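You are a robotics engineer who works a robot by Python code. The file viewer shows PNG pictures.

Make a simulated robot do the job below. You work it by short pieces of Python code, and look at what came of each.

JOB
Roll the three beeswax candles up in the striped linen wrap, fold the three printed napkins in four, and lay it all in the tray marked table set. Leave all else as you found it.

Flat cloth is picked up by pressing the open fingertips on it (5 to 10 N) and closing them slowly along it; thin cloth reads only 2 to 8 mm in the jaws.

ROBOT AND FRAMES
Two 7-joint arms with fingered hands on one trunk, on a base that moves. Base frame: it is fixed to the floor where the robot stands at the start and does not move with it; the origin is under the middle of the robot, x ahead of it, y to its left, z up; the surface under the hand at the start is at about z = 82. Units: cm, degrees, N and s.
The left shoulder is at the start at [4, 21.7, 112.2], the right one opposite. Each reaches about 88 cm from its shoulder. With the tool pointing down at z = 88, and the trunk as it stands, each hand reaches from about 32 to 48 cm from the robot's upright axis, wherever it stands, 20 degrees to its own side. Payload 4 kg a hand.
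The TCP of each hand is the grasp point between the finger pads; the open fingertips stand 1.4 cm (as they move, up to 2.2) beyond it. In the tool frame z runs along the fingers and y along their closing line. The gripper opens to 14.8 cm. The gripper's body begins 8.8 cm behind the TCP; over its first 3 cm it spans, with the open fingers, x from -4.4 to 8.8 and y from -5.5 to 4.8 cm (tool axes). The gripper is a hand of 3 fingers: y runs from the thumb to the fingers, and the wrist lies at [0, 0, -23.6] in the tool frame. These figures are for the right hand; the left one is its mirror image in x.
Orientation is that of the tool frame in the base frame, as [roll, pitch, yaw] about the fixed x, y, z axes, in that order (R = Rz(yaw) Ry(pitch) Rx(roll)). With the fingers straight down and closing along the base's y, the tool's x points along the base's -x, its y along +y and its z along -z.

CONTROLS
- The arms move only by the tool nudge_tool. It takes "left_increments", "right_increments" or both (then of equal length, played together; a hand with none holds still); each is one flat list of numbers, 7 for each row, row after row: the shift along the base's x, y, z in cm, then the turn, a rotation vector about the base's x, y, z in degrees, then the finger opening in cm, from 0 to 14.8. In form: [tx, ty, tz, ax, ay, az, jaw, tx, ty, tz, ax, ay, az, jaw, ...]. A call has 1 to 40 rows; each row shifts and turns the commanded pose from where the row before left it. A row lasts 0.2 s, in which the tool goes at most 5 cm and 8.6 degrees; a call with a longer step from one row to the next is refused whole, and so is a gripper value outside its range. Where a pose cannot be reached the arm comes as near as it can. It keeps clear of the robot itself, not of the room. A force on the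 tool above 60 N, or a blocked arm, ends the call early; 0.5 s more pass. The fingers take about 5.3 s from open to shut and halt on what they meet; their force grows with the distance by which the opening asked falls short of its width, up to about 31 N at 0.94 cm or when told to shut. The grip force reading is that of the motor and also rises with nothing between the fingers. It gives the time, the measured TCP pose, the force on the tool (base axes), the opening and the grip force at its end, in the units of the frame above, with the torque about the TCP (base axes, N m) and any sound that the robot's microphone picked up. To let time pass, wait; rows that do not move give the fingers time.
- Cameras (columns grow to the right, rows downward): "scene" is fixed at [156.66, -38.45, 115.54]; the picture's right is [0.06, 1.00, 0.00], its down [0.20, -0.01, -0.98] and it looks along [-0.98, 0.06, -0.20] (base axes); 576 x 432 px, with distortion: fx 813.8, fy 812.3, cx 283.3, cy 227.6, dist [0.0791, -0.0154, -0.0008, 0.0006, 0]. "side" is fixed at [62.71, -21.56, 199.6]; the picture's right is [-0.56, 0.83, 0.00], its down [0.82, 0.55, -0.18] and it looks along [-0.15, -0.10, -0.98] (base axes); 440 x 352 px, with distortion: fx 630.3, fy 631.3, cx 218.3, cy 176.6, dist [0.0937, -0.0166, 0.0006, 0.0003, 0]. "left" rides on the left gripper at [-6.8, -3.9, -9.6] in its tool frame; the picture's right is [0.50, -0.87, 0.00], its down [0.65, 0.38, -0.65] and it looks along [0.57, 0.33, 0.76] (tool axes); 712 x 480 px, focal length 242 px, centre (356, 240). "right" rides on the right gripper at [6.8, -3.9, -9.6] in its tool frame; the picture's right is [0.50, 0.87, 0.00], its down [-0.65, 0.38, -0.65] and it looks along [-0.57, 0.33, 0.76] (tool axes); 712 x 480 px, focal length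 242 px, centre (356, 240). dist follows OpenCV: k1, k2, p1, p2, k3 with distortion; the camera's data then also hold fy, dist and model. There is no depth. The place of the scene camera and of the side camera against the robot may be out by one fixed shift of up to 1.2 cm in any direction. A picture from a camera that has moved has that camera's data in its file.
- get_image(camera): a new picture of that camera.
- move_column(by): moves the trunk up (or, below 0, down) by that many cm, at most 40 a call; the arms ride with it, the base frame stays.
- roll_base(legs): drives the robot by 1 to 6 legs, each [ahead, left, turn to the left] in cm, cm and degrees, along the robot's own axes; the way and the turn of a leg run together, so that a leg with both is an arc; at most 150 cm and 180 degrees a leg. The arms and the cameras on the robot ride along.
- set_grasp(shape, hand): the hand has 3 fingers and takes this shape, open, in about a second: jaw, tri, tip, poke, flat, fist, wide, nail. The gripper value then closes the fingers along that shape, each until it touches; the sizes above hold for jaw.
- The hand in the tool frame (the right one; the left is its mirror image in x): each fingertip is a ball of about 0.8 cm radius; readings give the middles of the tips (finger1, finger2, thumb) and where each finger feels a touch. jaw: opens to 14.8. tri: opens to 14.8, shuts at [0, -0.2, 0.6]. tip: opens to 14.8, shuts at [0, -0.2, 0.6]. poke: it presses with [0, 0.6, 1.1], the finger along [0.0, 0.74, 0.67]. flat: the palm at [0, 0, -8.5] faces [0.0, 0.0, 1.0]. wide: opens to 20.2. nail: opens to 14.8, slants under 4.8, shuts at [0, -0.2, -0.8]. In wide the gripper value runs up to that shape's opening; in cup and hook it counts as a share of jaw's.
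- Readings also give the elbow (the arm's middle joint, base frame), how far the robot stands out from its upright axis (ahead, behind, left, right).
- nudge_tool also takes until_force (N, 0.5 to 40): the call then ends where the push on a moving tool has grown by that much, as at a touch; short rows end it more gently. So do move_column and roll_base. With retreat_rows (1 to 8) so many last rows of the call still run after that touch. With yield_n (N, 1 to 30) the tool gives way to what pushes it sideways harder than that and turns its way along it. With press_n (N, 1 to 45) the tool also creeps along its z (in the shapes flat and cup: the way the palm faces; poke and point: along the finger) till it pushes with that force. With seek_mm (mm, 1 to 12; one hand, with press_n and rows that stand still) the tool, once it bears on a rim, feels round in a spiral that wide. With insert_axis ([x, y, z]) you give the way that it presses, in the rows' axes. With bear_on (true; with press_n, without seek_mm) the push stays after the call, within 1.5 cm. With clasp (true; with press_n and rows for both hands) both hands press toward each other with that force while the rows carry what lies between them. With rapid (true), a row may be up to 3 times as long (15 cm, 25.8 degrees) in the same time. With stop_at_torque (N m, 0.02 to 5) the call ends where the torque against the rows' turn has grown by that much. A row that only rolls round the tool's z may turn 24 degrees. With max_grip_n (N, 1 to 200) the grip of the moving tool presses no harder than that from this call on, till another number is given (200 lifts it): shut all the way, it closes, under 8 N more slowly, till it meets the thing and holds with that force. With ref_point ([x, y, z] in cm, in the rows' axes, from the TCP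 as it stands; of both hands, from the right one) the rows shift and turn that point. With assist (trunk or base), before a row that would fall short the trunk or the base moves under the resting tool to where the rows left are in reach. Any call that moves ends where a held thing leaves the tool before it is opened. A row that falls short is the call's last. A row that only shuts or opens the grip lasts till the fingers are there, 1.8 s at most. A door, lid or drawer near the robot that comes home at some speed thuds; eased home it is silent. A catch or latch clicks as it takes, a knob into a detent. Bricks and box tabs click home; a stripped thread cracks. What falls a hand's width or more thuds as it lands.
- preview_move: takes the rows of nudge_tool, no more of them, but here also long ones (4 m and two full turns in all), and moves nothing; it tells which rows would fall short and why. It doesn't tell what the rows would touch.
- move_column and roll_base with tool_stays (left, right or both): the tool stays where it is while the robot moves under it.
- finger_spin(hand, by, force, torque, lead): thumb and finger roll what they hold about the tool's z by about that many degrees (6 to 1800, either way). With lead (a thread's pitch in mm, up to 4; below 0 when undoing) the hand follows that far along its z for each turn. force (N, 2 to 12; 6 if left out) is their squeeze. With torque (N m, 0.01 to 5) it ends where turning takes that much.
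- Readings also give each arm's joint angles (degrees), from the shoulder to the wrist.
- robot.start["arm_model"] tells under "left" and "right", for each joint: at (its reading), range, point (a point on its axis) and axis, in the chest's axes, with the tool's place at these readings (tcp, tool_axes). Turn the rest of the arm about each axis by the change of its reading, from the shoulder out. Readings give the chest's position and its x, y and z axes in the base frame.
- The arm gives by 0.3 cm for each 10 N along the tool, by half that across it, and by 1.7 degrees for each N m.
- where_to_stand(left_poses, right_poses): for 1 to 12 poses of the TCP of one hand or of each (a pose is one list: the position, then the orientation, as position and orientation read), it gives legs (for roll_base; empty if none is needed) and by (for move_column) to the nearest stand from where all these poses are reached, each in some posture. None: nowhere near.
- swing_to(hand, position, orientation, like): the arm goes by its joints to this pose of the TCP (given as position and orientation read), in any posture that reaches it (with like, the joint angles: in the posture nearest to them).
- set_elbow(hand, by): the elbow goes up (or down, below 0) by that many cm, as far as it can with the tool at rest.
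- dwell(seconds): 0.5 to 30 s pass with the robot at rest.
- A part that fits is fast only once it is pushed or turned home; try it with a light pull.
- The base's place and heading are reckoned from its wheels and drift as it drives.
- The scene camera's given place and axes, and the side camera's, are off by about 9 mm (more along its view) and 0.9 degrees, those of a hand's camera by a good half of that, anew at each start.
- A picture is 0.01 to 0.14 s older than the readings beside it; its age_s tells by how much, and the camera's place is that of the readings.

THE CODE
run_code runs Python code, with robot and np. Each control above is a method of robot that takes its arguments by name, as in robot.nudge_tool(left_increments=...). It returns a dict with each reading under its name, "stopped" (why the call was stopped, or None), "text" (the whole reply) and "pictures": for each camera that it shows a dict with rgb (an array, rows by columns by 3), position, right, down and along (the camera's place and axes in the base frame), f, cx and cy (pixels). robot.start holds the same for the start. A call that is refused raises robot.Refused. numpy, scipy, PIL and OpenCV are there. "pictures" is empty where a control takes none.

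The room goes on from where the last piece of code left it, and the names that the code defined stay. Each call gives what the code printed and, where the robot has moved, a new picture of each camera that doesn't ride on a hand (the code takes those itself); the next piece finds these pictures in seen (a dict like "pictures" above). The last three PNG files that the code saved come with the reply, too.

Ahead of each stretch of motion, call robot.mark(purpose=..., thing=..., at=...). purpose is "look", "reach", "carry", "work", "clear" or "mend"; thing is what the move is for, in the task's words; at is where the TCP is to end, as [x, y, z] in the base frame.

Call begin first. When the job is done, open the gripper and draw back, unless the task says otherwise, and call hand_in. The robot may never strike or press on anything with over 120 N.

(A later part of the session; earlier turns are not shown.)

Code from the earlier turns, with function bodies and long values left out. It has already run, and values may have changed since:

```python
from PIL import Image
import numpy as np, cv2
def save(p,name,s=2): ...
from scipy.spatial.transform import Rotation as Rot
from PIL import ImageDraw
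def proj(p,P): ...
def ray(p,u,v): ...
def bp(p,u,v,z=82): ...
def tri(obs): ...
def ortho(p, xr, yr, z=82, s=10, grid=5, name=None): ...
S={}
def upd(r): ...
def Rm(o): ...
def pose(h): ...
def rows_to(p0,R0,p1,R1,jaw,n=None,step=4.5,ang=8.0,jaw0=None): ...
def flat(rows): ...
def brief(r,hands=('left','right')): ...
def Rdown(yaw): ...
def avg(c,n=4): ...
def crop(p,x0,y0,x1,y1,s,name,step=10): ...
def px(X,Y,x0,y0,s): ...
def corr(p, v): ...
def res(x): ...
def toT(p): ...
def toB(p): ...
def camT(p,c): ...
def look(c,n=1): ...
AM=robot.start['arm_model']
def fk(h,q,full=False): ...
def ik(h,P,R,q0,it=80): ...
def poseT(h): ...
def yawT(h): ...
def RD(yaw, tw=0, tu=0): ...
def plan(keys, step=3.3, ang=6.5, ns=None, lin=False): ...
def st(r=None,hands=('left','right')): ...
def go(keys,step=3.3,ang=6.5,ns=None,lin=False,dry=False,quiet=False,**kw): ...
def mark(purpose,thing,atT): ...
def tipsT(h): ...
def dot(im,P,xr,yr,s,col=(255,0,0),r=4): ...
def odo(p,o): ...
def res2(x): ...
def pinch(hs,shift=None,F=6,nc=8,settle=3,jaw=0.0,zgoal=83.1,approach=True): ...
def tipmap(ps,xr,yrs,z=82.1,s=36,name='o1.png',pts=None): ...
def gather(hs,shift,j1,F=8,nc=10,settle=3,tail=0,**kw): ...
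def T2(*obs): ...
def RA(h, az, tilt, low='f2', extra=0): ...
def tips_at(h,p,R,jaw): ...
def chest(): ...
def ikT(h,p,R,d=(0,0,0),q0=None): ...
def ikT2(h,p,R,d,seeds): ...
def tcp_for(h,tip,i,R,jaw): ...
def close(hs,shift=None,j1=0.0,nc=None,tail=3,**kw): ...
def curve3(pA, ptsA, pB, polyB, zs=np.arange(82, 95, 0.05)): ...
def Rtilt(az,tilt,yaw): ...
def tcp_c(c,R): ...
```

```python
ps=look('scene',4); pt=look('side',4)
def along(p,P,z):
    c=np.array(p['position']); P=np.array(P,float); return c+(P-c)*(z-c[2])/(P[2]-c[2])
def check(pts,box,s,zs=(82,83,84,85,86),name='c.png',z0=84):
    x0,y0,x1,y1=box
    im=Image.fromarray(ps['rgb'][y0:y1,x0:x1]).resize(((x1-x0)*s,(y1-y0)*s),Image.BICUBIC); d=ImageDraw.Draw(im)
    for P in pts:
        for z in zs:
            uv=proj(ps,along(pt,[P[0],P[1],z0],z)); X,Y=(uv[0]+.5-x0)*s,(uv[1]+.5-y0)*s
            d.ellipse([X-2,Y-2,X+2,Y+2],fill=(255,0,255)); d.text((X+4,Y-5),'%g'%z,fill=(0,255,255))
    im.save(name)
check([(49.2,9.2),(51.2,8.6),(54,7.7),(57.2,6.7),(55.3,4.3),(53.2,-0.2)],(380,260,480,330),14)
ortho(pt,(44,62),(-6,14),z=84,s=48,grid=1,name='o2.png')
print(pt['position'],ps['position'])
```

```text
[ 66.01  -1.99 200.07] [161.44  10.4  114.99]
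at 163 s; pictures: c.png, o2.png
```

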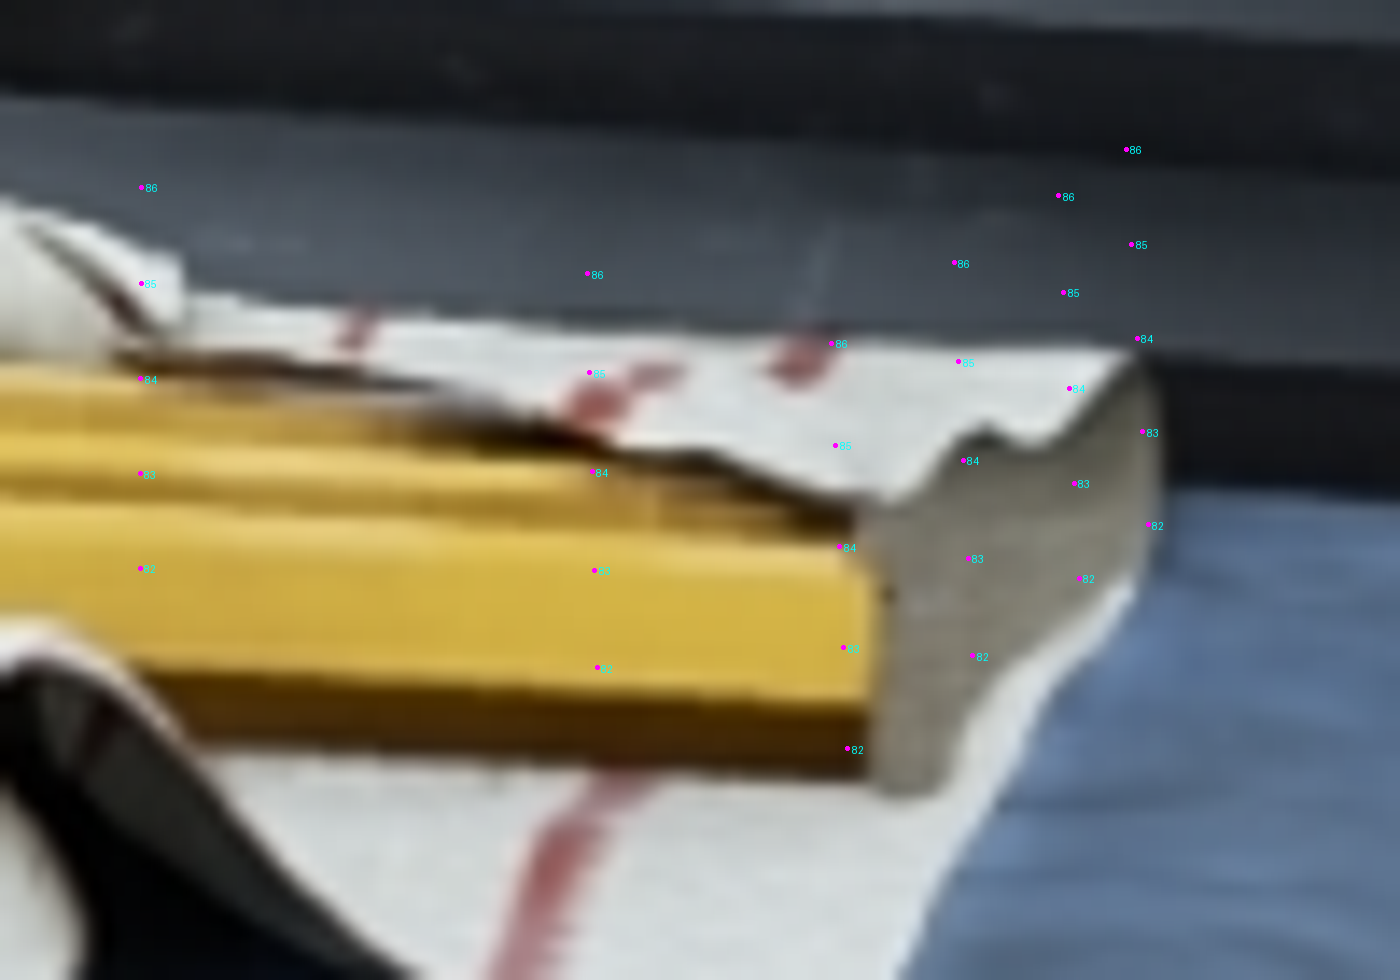

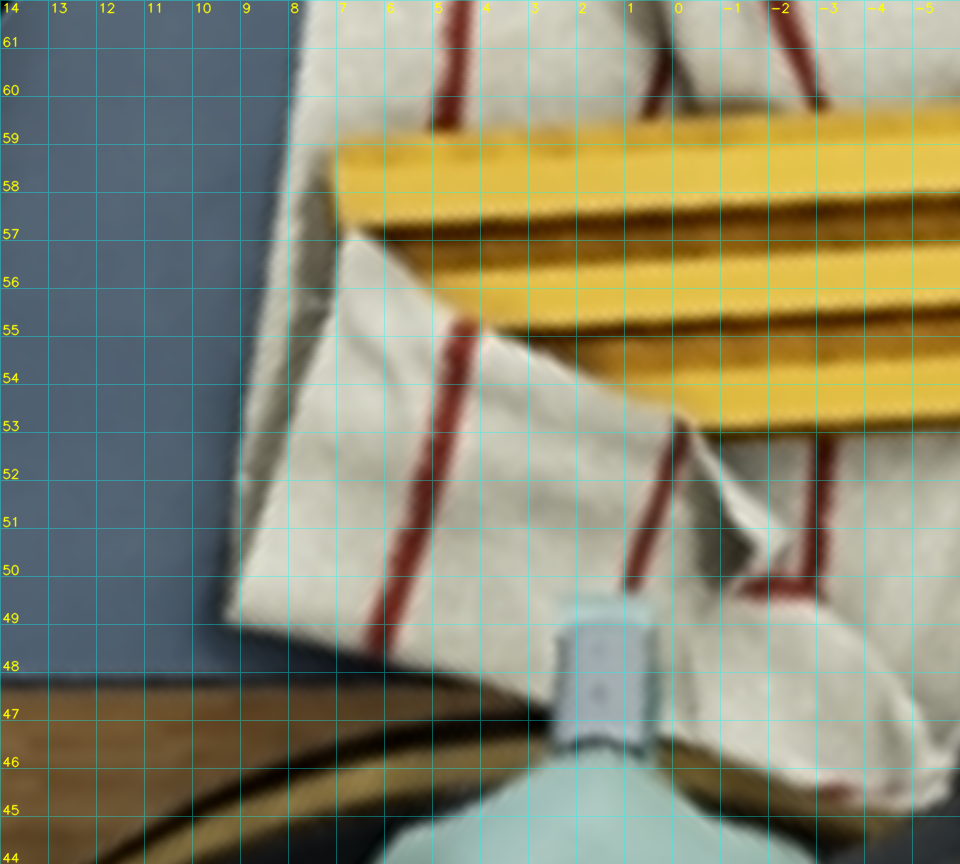

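```python
R=RA('left',270,38,'f2')
T=lambda tip,j=5.4:tcp_for('left',tip,1,R,j)
mark('reach','striped linen wrap',T((53.2,6.3,85.2)))
go({'left':[(T((49.5,11.5,86.0)),Rtilt(270,30,-55),5.4),(T((51.3,10.6,83.3)),R,5.4),(T((51.4,9.2,83.08)),R,5.4),(T((51.4,6.7,83.08)),R,5.4),(T((51.7,6.4,84.6)),R,5.4),(T((53.2,6.3,85.2)),R,5.4)]},ns=[6,3,2,3,2,2])
crop(look('scene',2),300,200,520,350,6,'a.png')
ortho(look('side',2),(38,80),(-20,18),z=84,s=24,grid=2,name='o2.png')
save(look('left',1),'l.png',2)
```

```text
t 168.3 stopped: None 
  left [53.15  3.89 87.9 ] [-21.1 -31.9 -53.8] F [ 0.4 -1.1  0.2] w 5.14 g 0.1 J [98, 32, -112, 110, -87, 40, -91]
at 168 s; pictures: scene, side, a.png, o2.png, l.png
```

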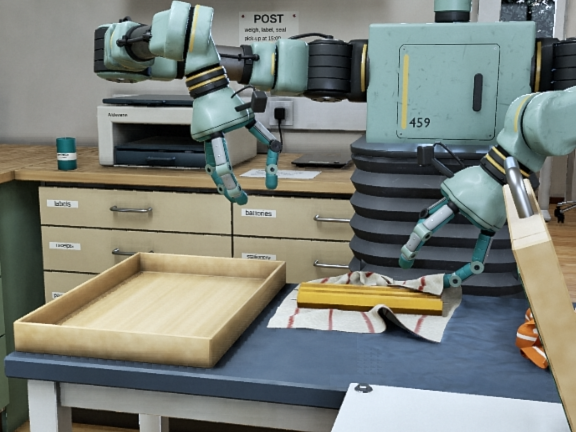

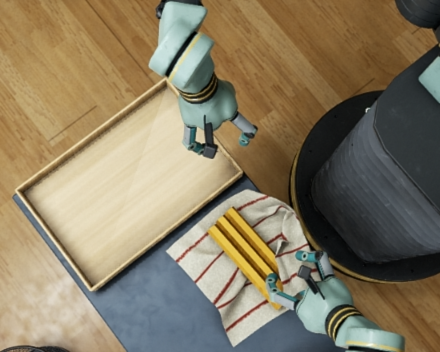

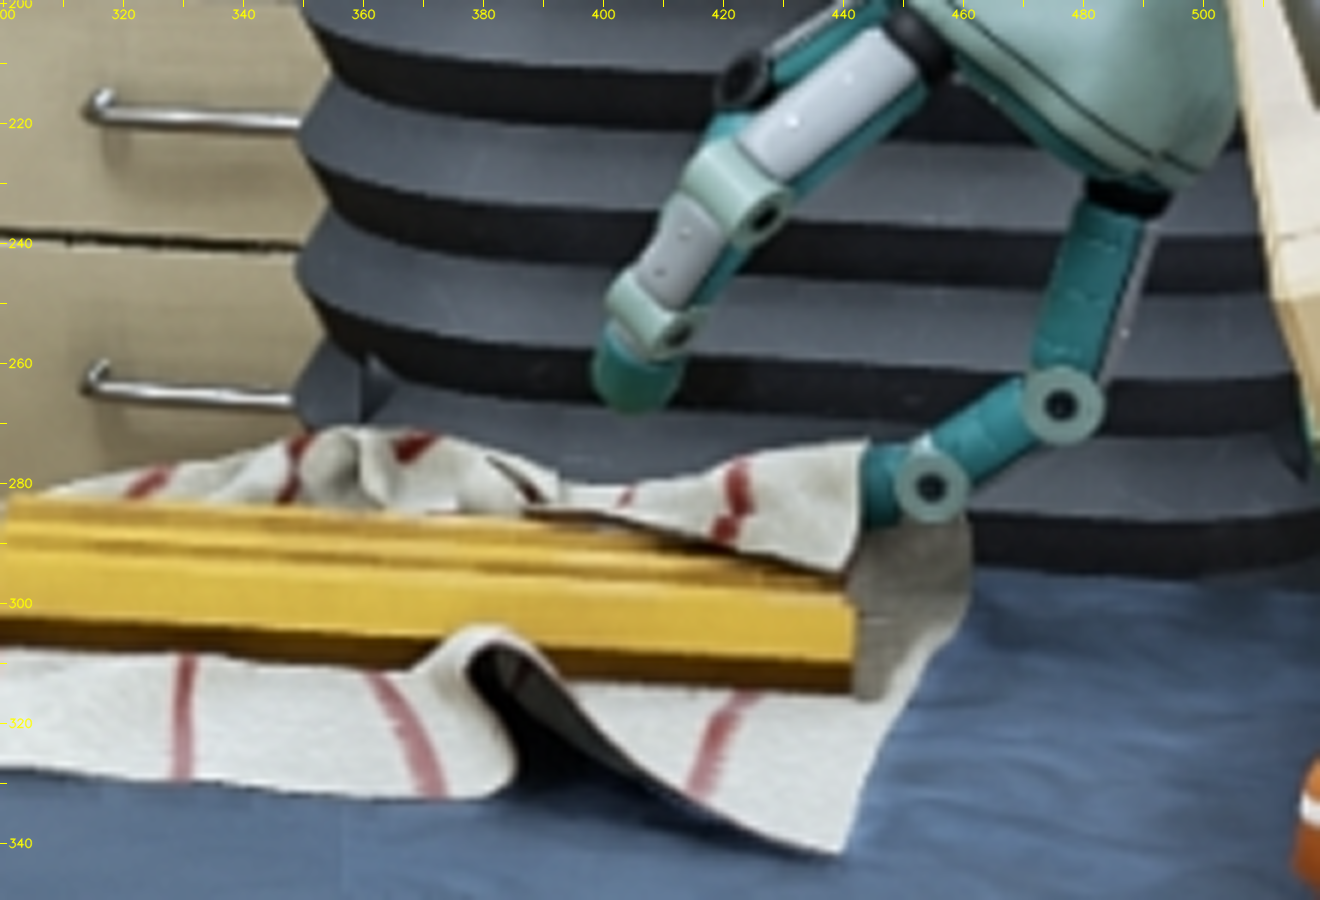

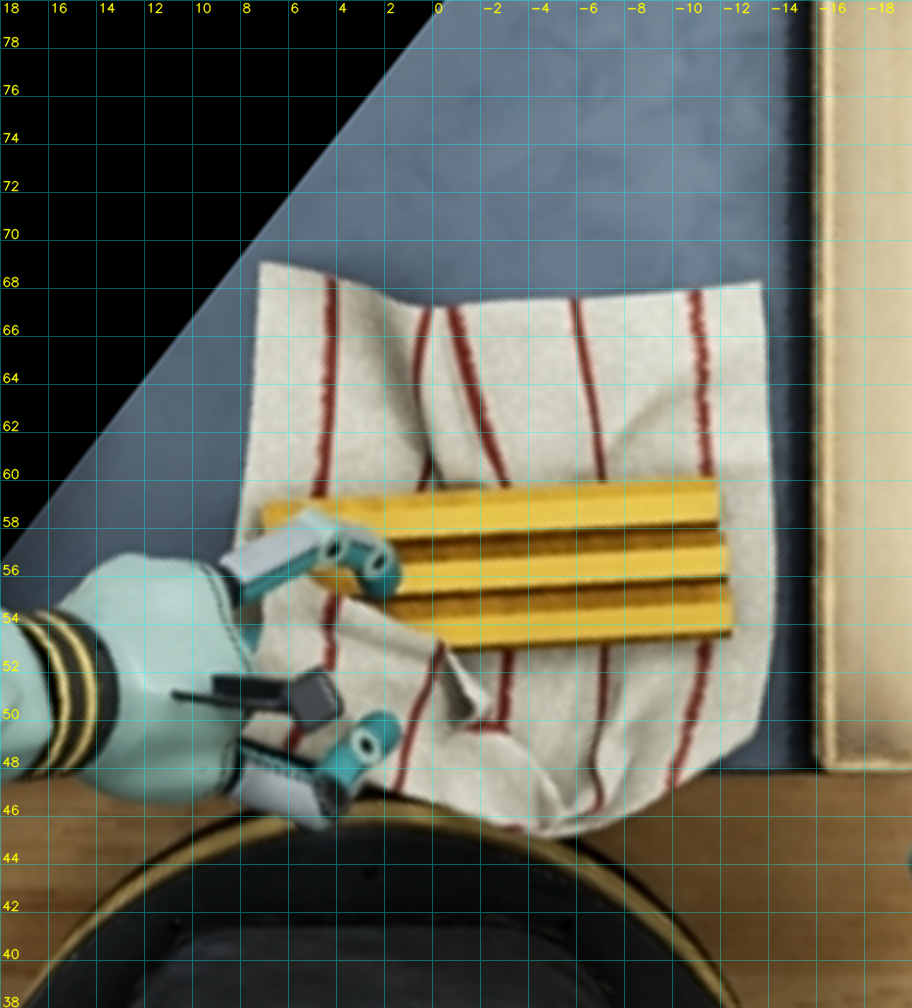

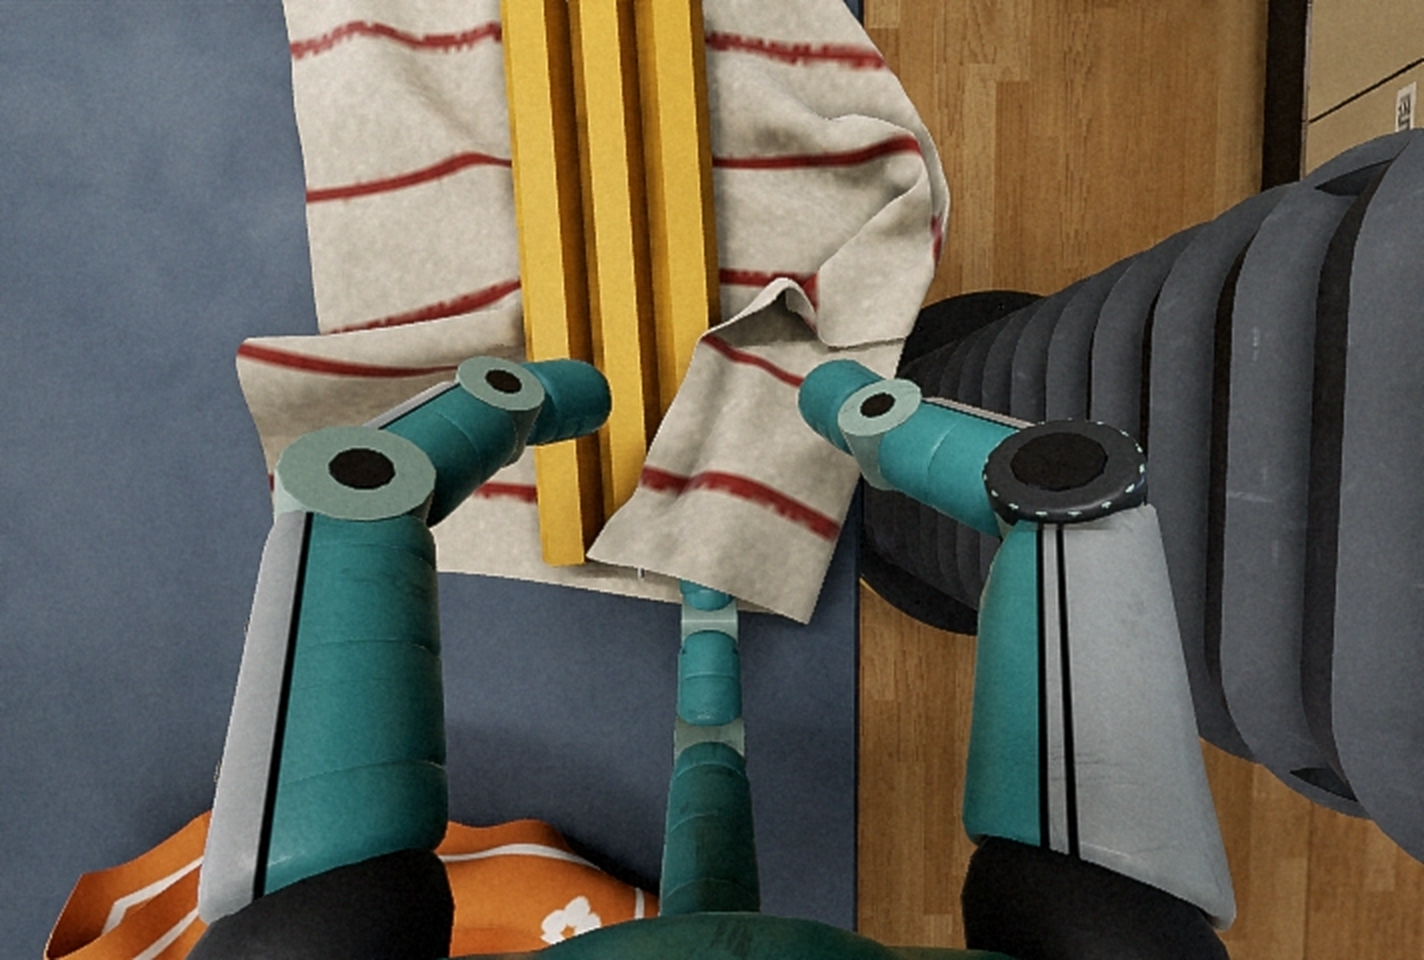

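```python
r=close(['left'],{'left':[0.3,0.7,-0.8]},nc=9)
if S['left_width']>0.3:
    mark('work','striped linen wrap',(42.2,6.8,84))
    Ru=lambda a:Rot.from_rotvec([0,-a,0],degrees=True)
    go({'left':[((50.5,5.8,90),Ru(10)*R,0),((46,6.6,89),Ru(22)*R,0),((42.2,6.8,84.2),Ru(32)*R,0)]},step=2,ang=5)
crop(look('scene',2),280,200,520,370,5,'a.png')
ortho(look('side',2),(38,80),(-20,18),z=84,s=24,grid=2,name='o2.png')
save(look('left',1),'l.png',2)
```

```text
t 171.3 stopped: None 
  left [53.45  4.56 87.07] [-21.1 -32.  -53.8] F [ 10.4   6.1 -11.4] w 0.0 g 30.7 J [97, 32, -112, 110, -87, 40, -93]
left [[-0.42, 0.38, 0.72], [0.9, 0.46, 0.55], [0.01, -0.43, 0.58]] None [53.49  4.35 86.45]
at 174 s; pictures: scene, side, a.png, o2.png, l.png
```

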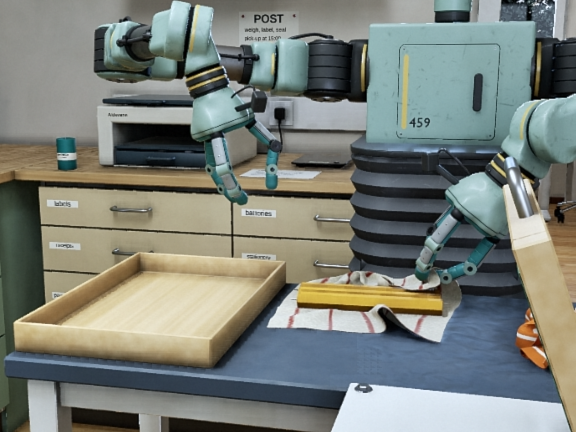

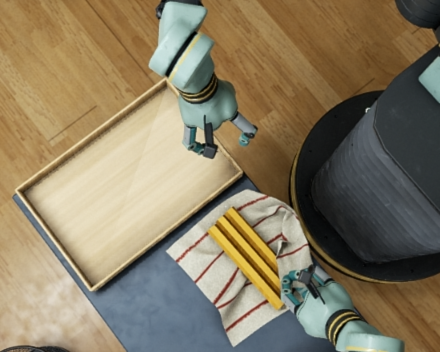

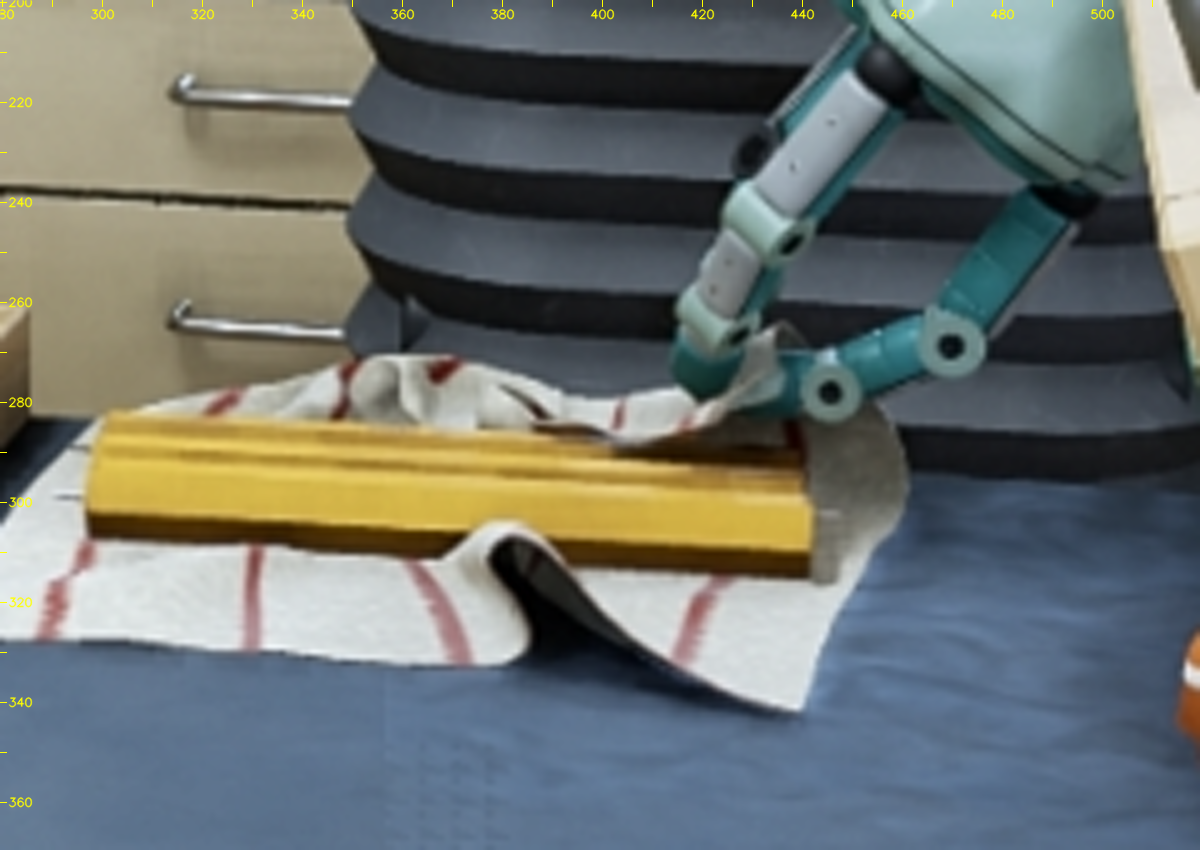

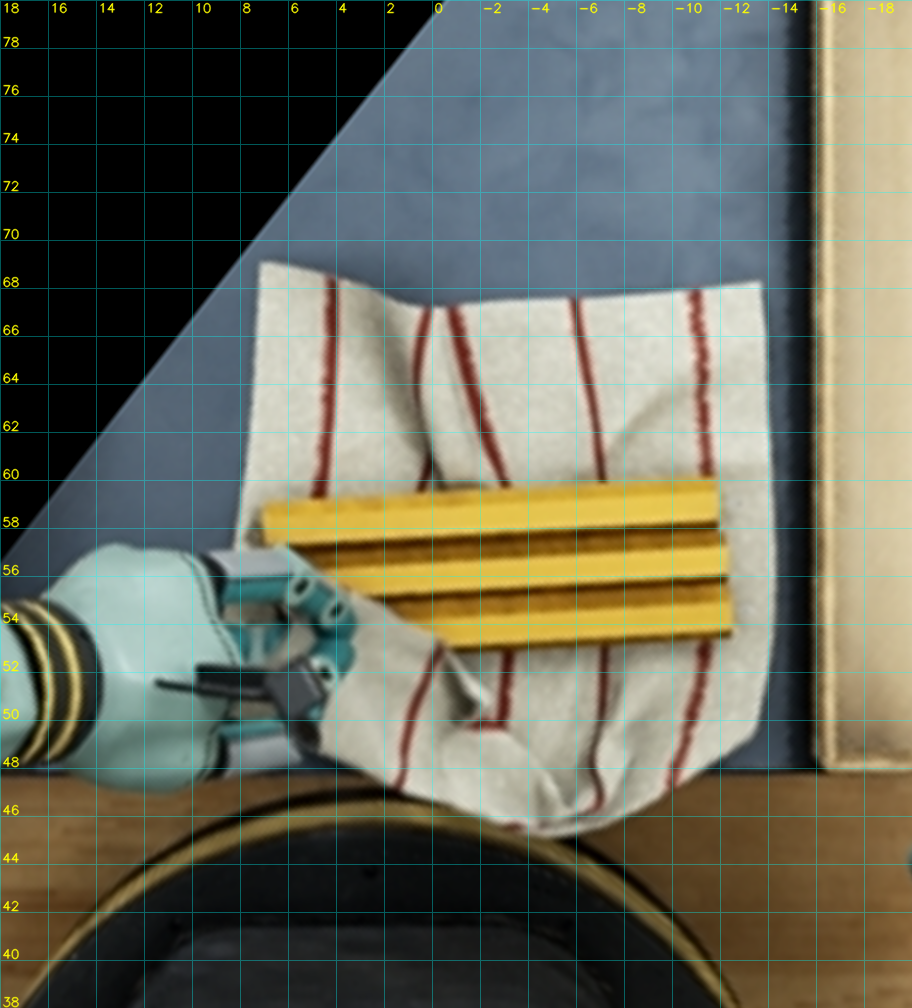

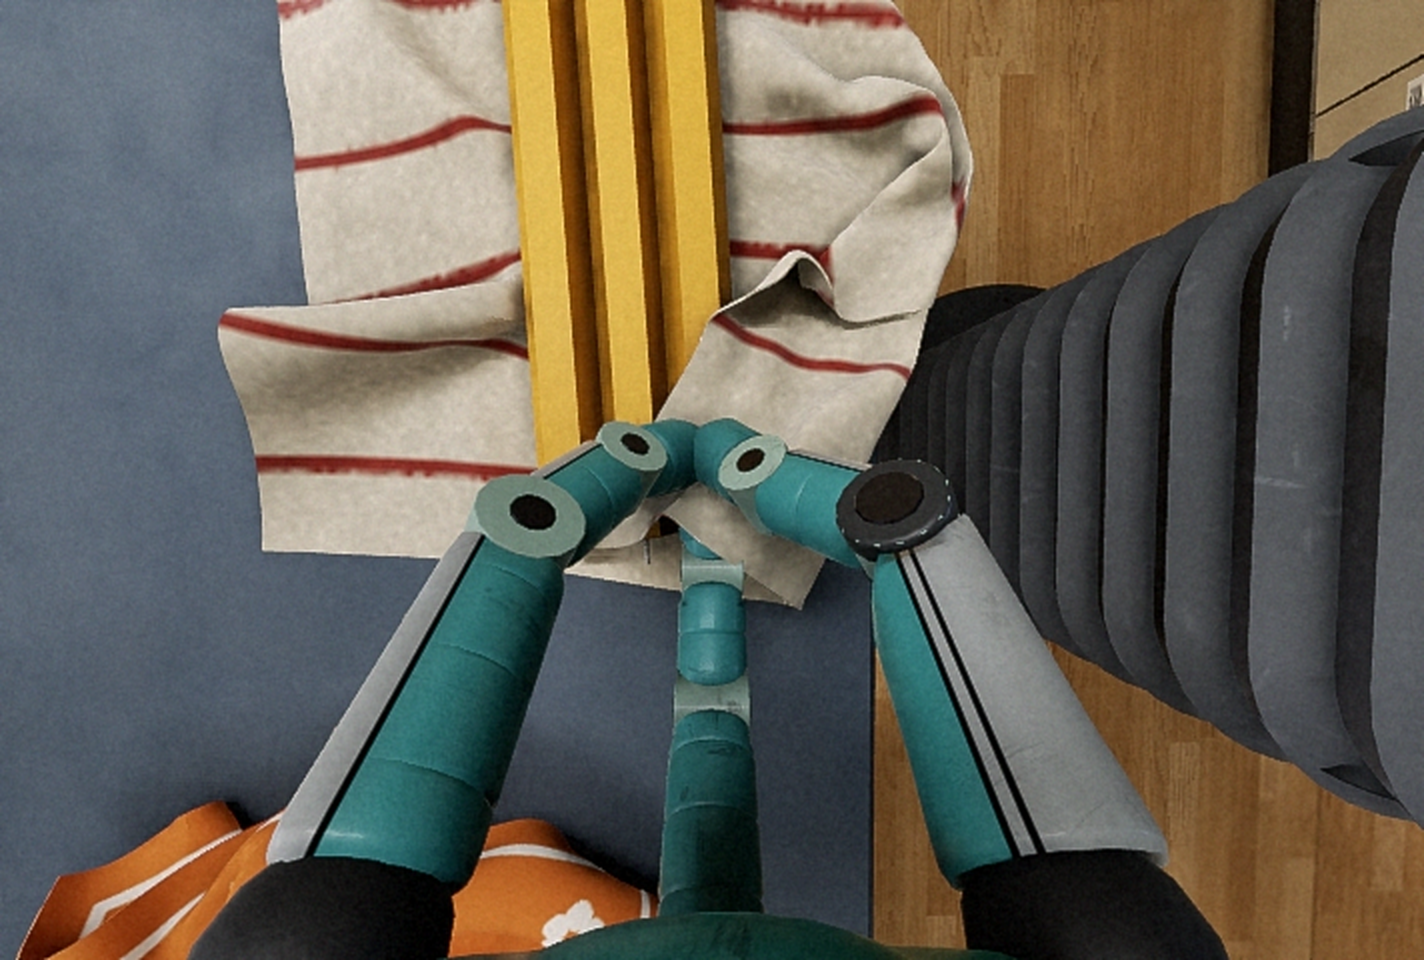

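```python
r=robot.get_image(camera='left'); print(r['text'][:1500])
```

```text
taken
at 174 s; pictures: none, as the robot has not moved
```

```python
mark('work','striped linen wrap',(42.2,6.8,84))
Ru=lambda a:Rot.from_rotvec([0,-a,0],degrees=True)
go({'left':[((52.6,4.9,88.6),Ru(3)*R,0),((50.0,5.8,90.3),Ru(10)*R,0)]},ns=[3,3])
crop(look('scene',2),280,200,520,370,5,'a.png')
save(look('left',1),'l.png',2)
print(S['left_fingertips'])
```

```text
t 176.4 stopped: None 
  left [50.02  5.77 90.34] [-11.  -37.8 -59.5] F [ 0.3 -1.4 -1. ] w 0.0 g 31.3 J [104, 36, -116, 126, -113, 36, -67]
[[-0.35, 0.63, 0.68], [0.92, 0.4, 0.53], [-0.04, -0.33, 0.51]]
at 176 s; pictures: scene, side, a.png, l.png
```

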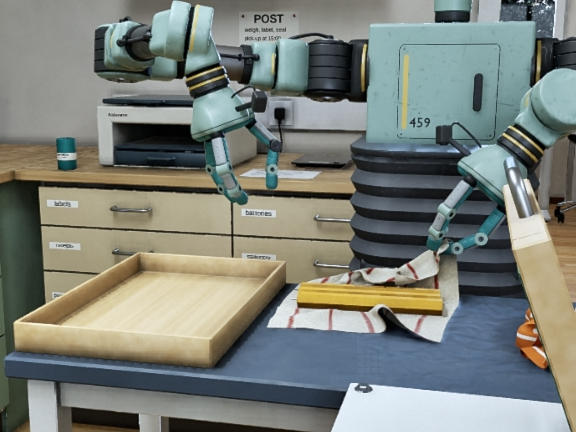

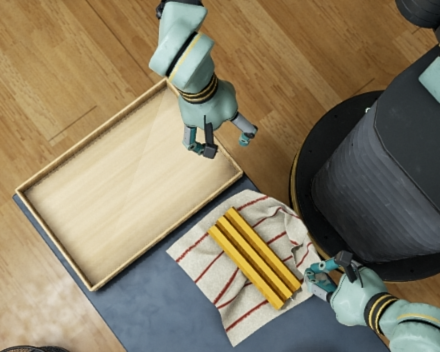

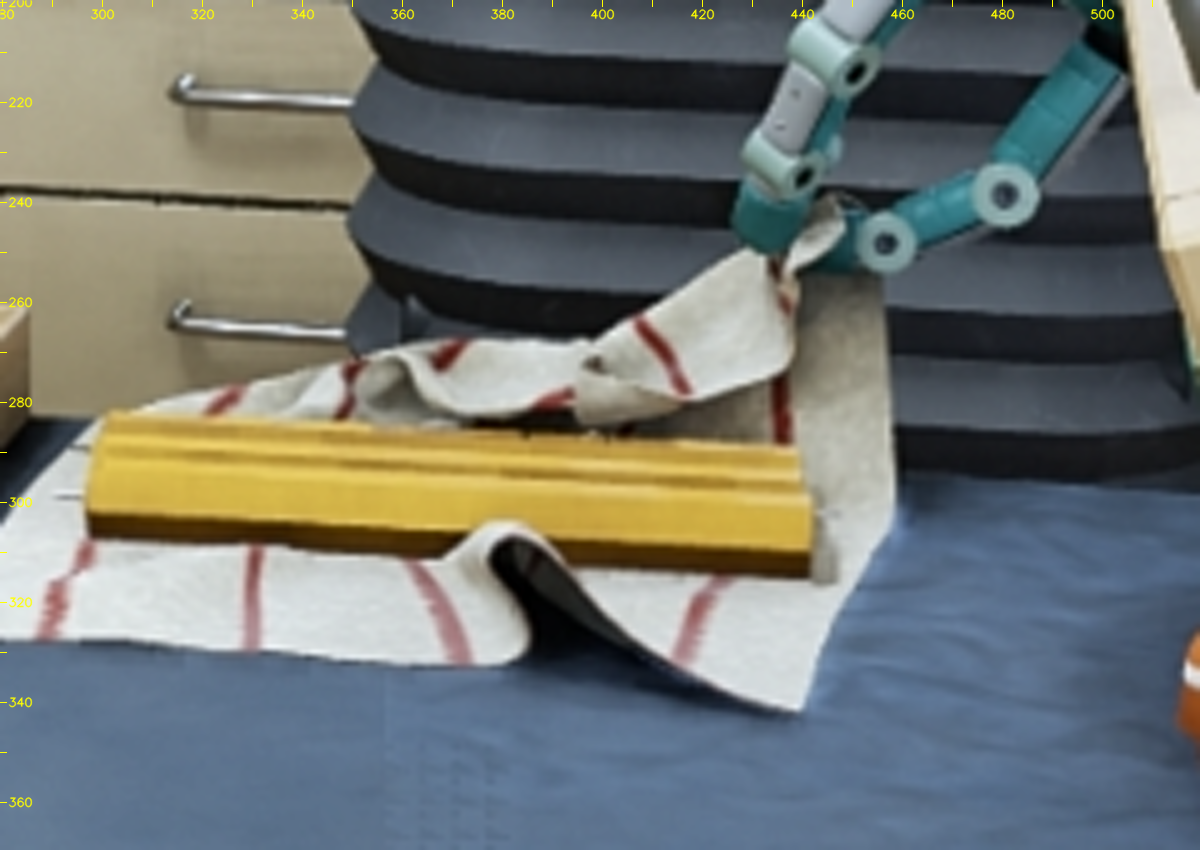

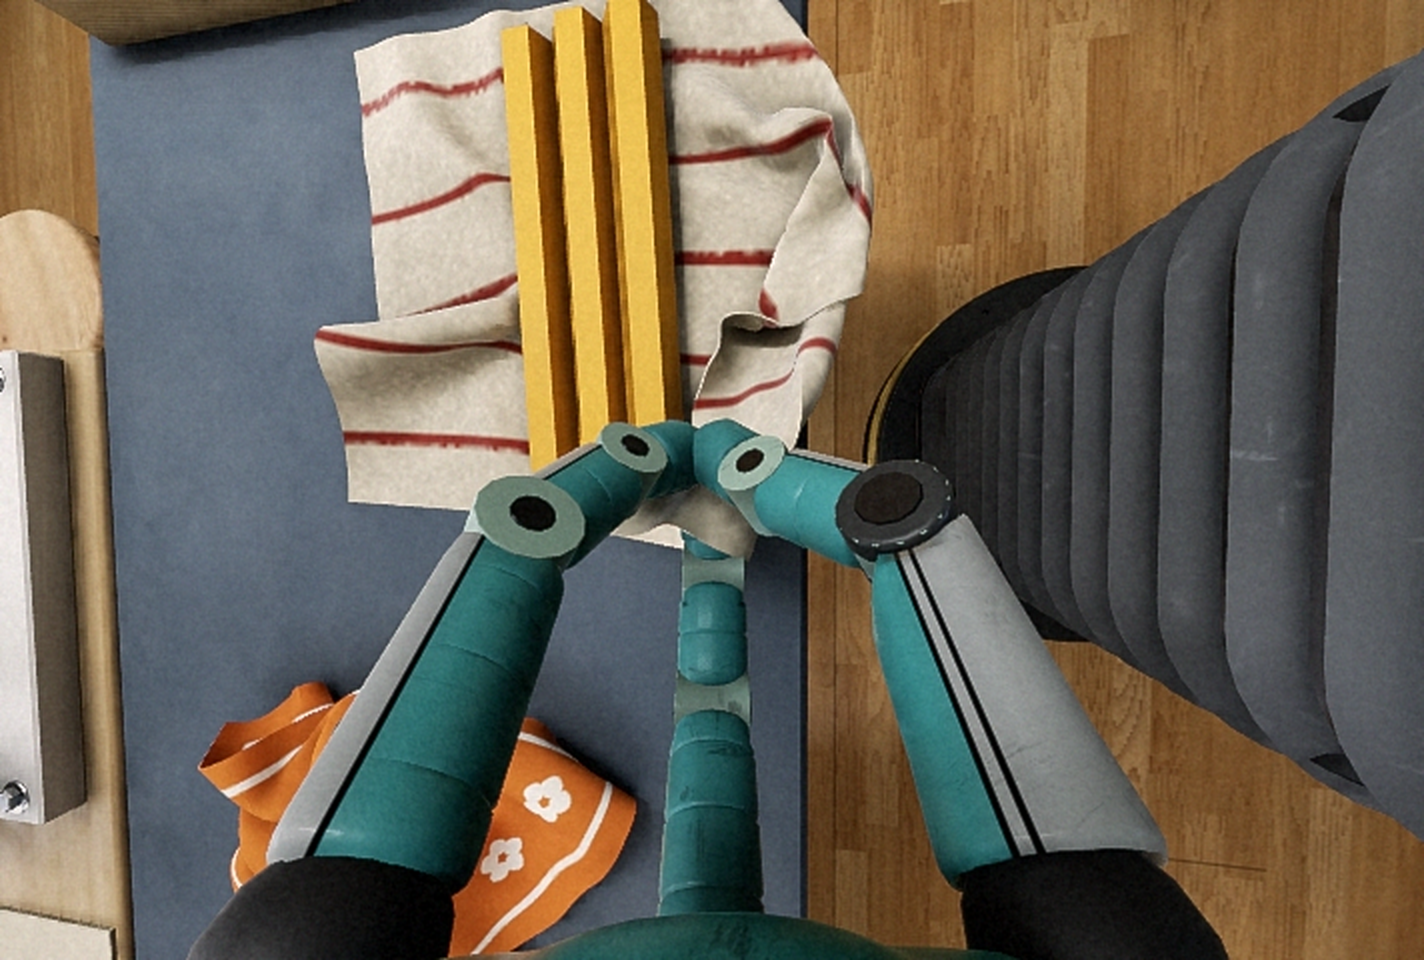

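```python
R2=Rtilt(290,30,-58); R3=Rtilt(310,25,-50)
ks={'left':[((45.8,7.0,88.8),R2,0),((42.3,7.8,84.0),R3,0),((42.3,7.8,81.5),R3,0)]}
go(ks,step=2,ang=5)
crop(look('scene',2),280,200,520,370,5,'a.png')
ortho(look('side',2),(34,76),(-20,18),z=83,s=24,grid=2,name='o2.png')
save(look('left',1),'l.png',2)
```

```text
t 178.4 stopped: None 
  left [42.26  7.79 81.49] [ -0.2 -25.  -50. ] F [ 1.1 -1.4  0.2] w 0.0 g 30.5 J [95, 24, -121, 142, -158, 74, -28]
at 178 s; pictures: scene, side, a.png, o2.png, l.png
```

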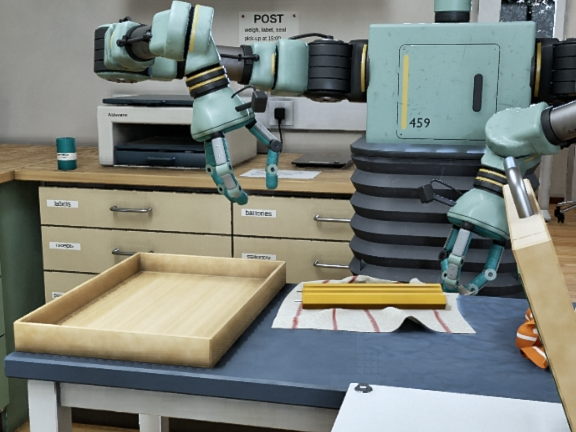

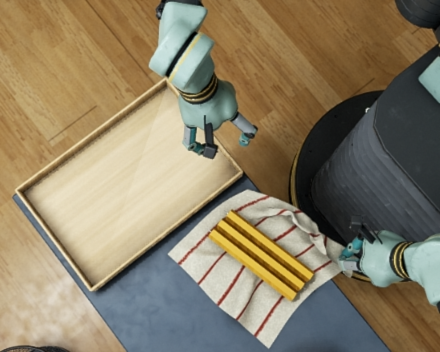

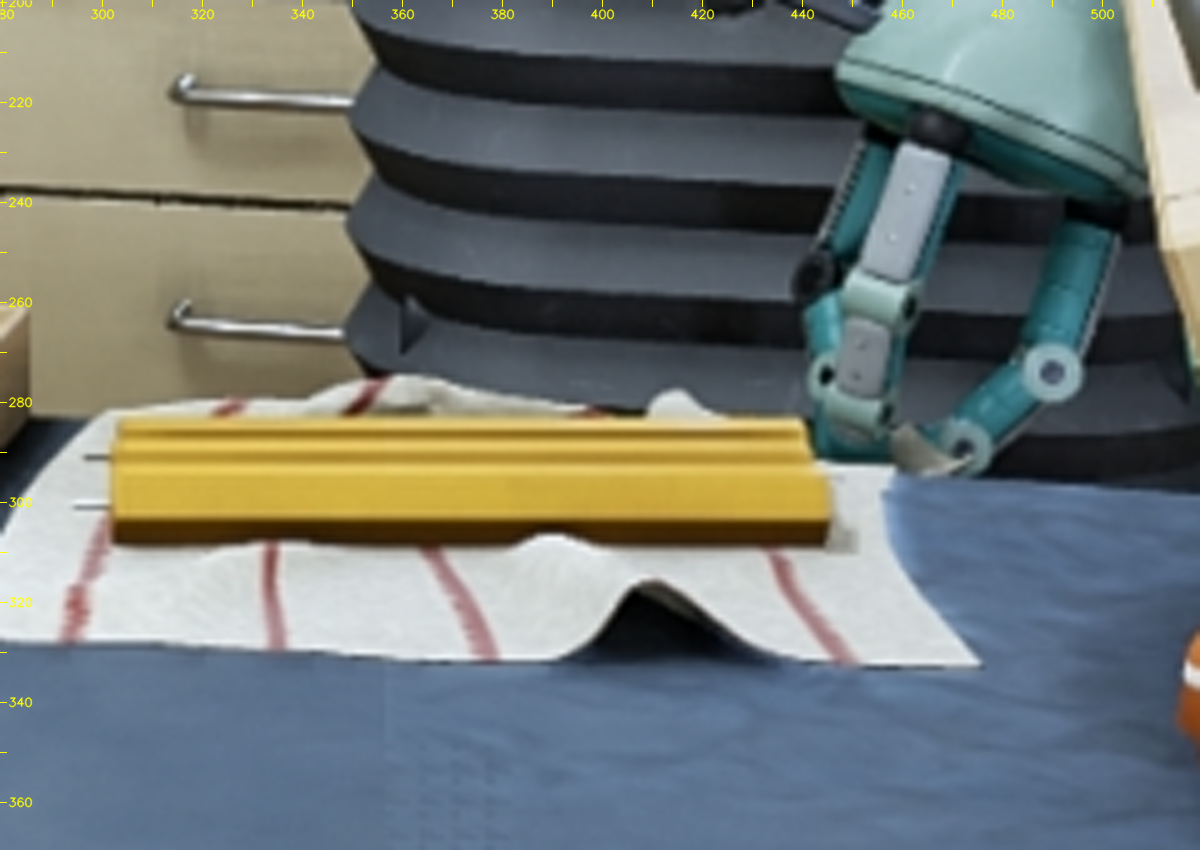

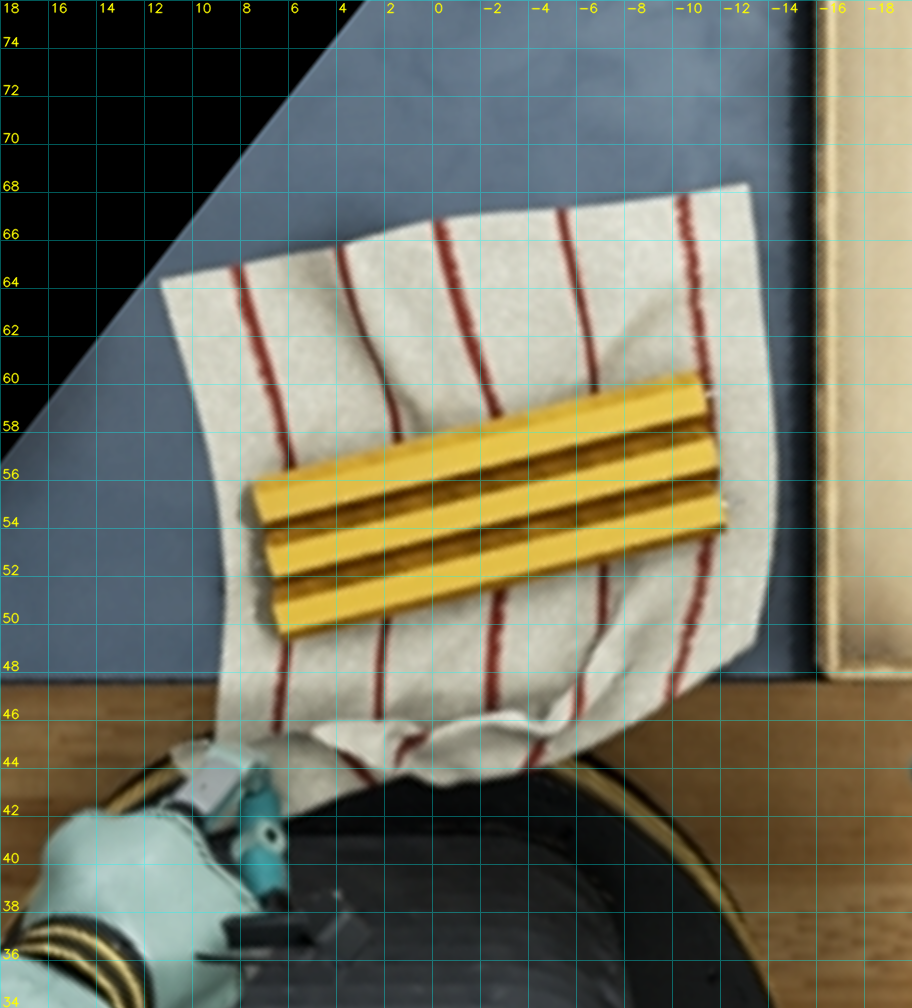

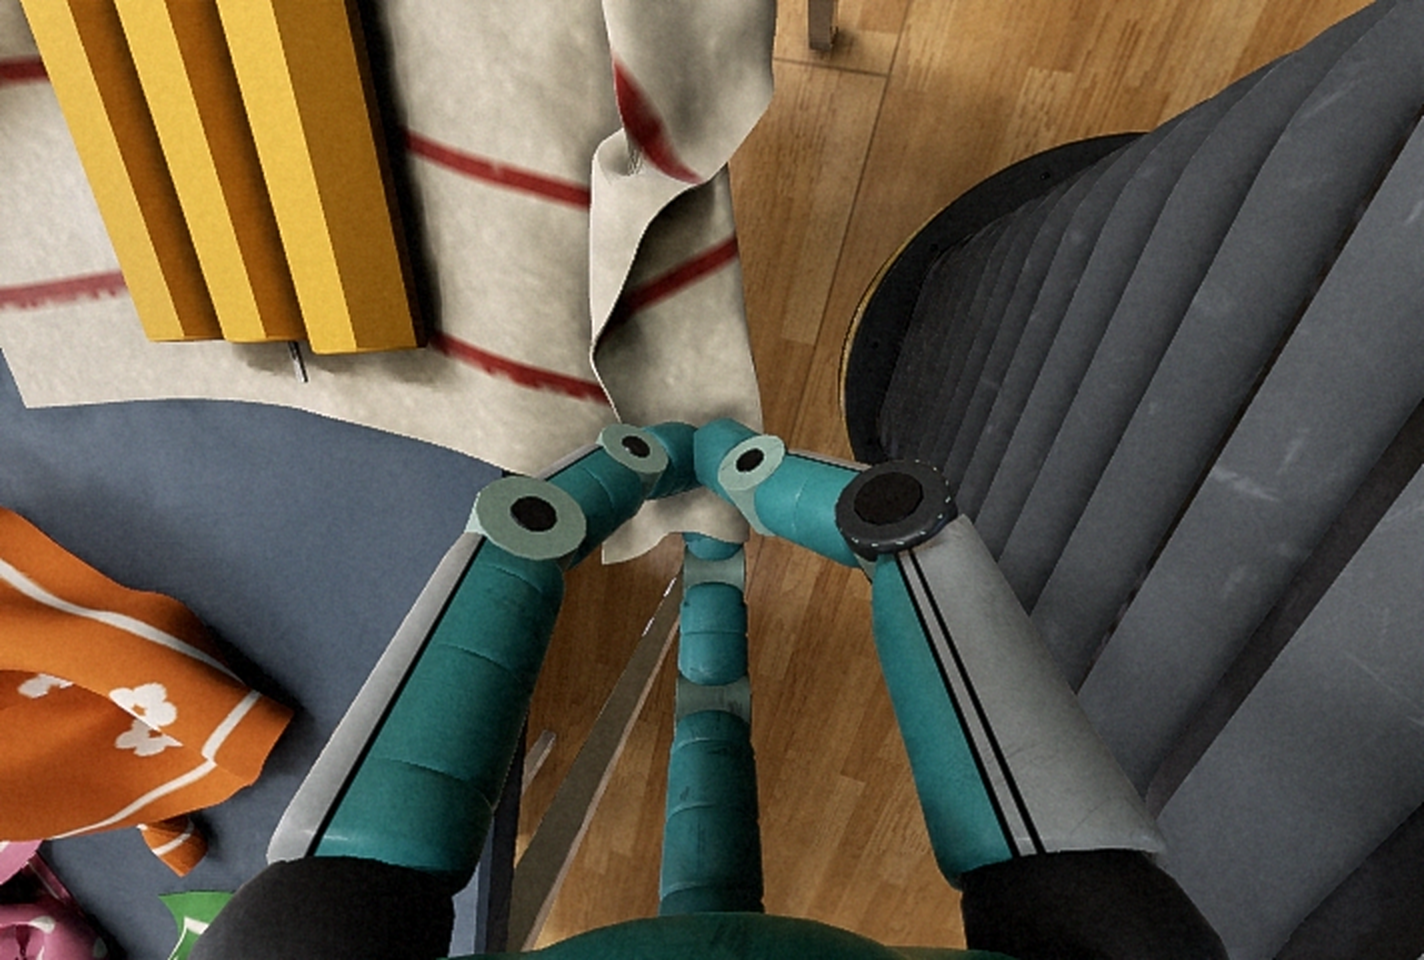

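```python
mark('clear','striped linen wrap',(44,12,86))
go({'left':[((42.8,7.9,81.7),None,4.0),((43.3,11.8,83.3),None,4.6)]},ns=[7,3],lin=True)
RLs=RA('left',200,38,'f1'); RRs=RA('right',165,38,'f1')
pL=tcp_for('left',(70.5,5.9,85.5),0,RLs,5.4); pR=tcp_for('right',(72,-12,89),0,RRs,5.4)
print(pL,pR)
mark('reach','striped linen wrap',pL)
go({'left':[((47,12,90),Rtilt(270,20,-35),5.4),(pL+[-11,1.5,3],RLs,5.4)],'right':[((52,-20,96),Rtilt(140,25,204),5.4),(pR+[-11,0,2],RRs,5.4)]})
crop(look('scene',2),260,200,520,370,5,'a.png')
ortho(look('side',2),(34,76),(-20,18),z=83,s=24,grid=2,name='o2.png')
save(look('left',1),'l.png',2)
```

```text
t 181.6 stopped: None 
  left [43.35 11.81 83.26] [ -0.2 -25.1 -50.1] F [-0.1 -2.  -0.7] w 4.44 g 0.1 J [100, 32, -123, 144, -153, 68, -34]
[68.26  5.08 88.13] [ 69.69 -11.38  91.63]
t 185.4 stopped: None 
  left [57.28  6.57 91.15] [-21.4  32.2 -16.3] F [ 1.2 -0.2  2.6] w 5.22 g 0.0 J [99, 5, -120, 52, -69, 115, -101]
  right [ 58.76 -11.4   93.61] [ -21.1  -32.3 -158.7] F [1.3 0.2 0.6] w 5.44 g 0.1 J [99, 20, -112, 53, -96, 136, -124]
at 185 s; pictures: scene, side, a.png, o2.png, l.png
```

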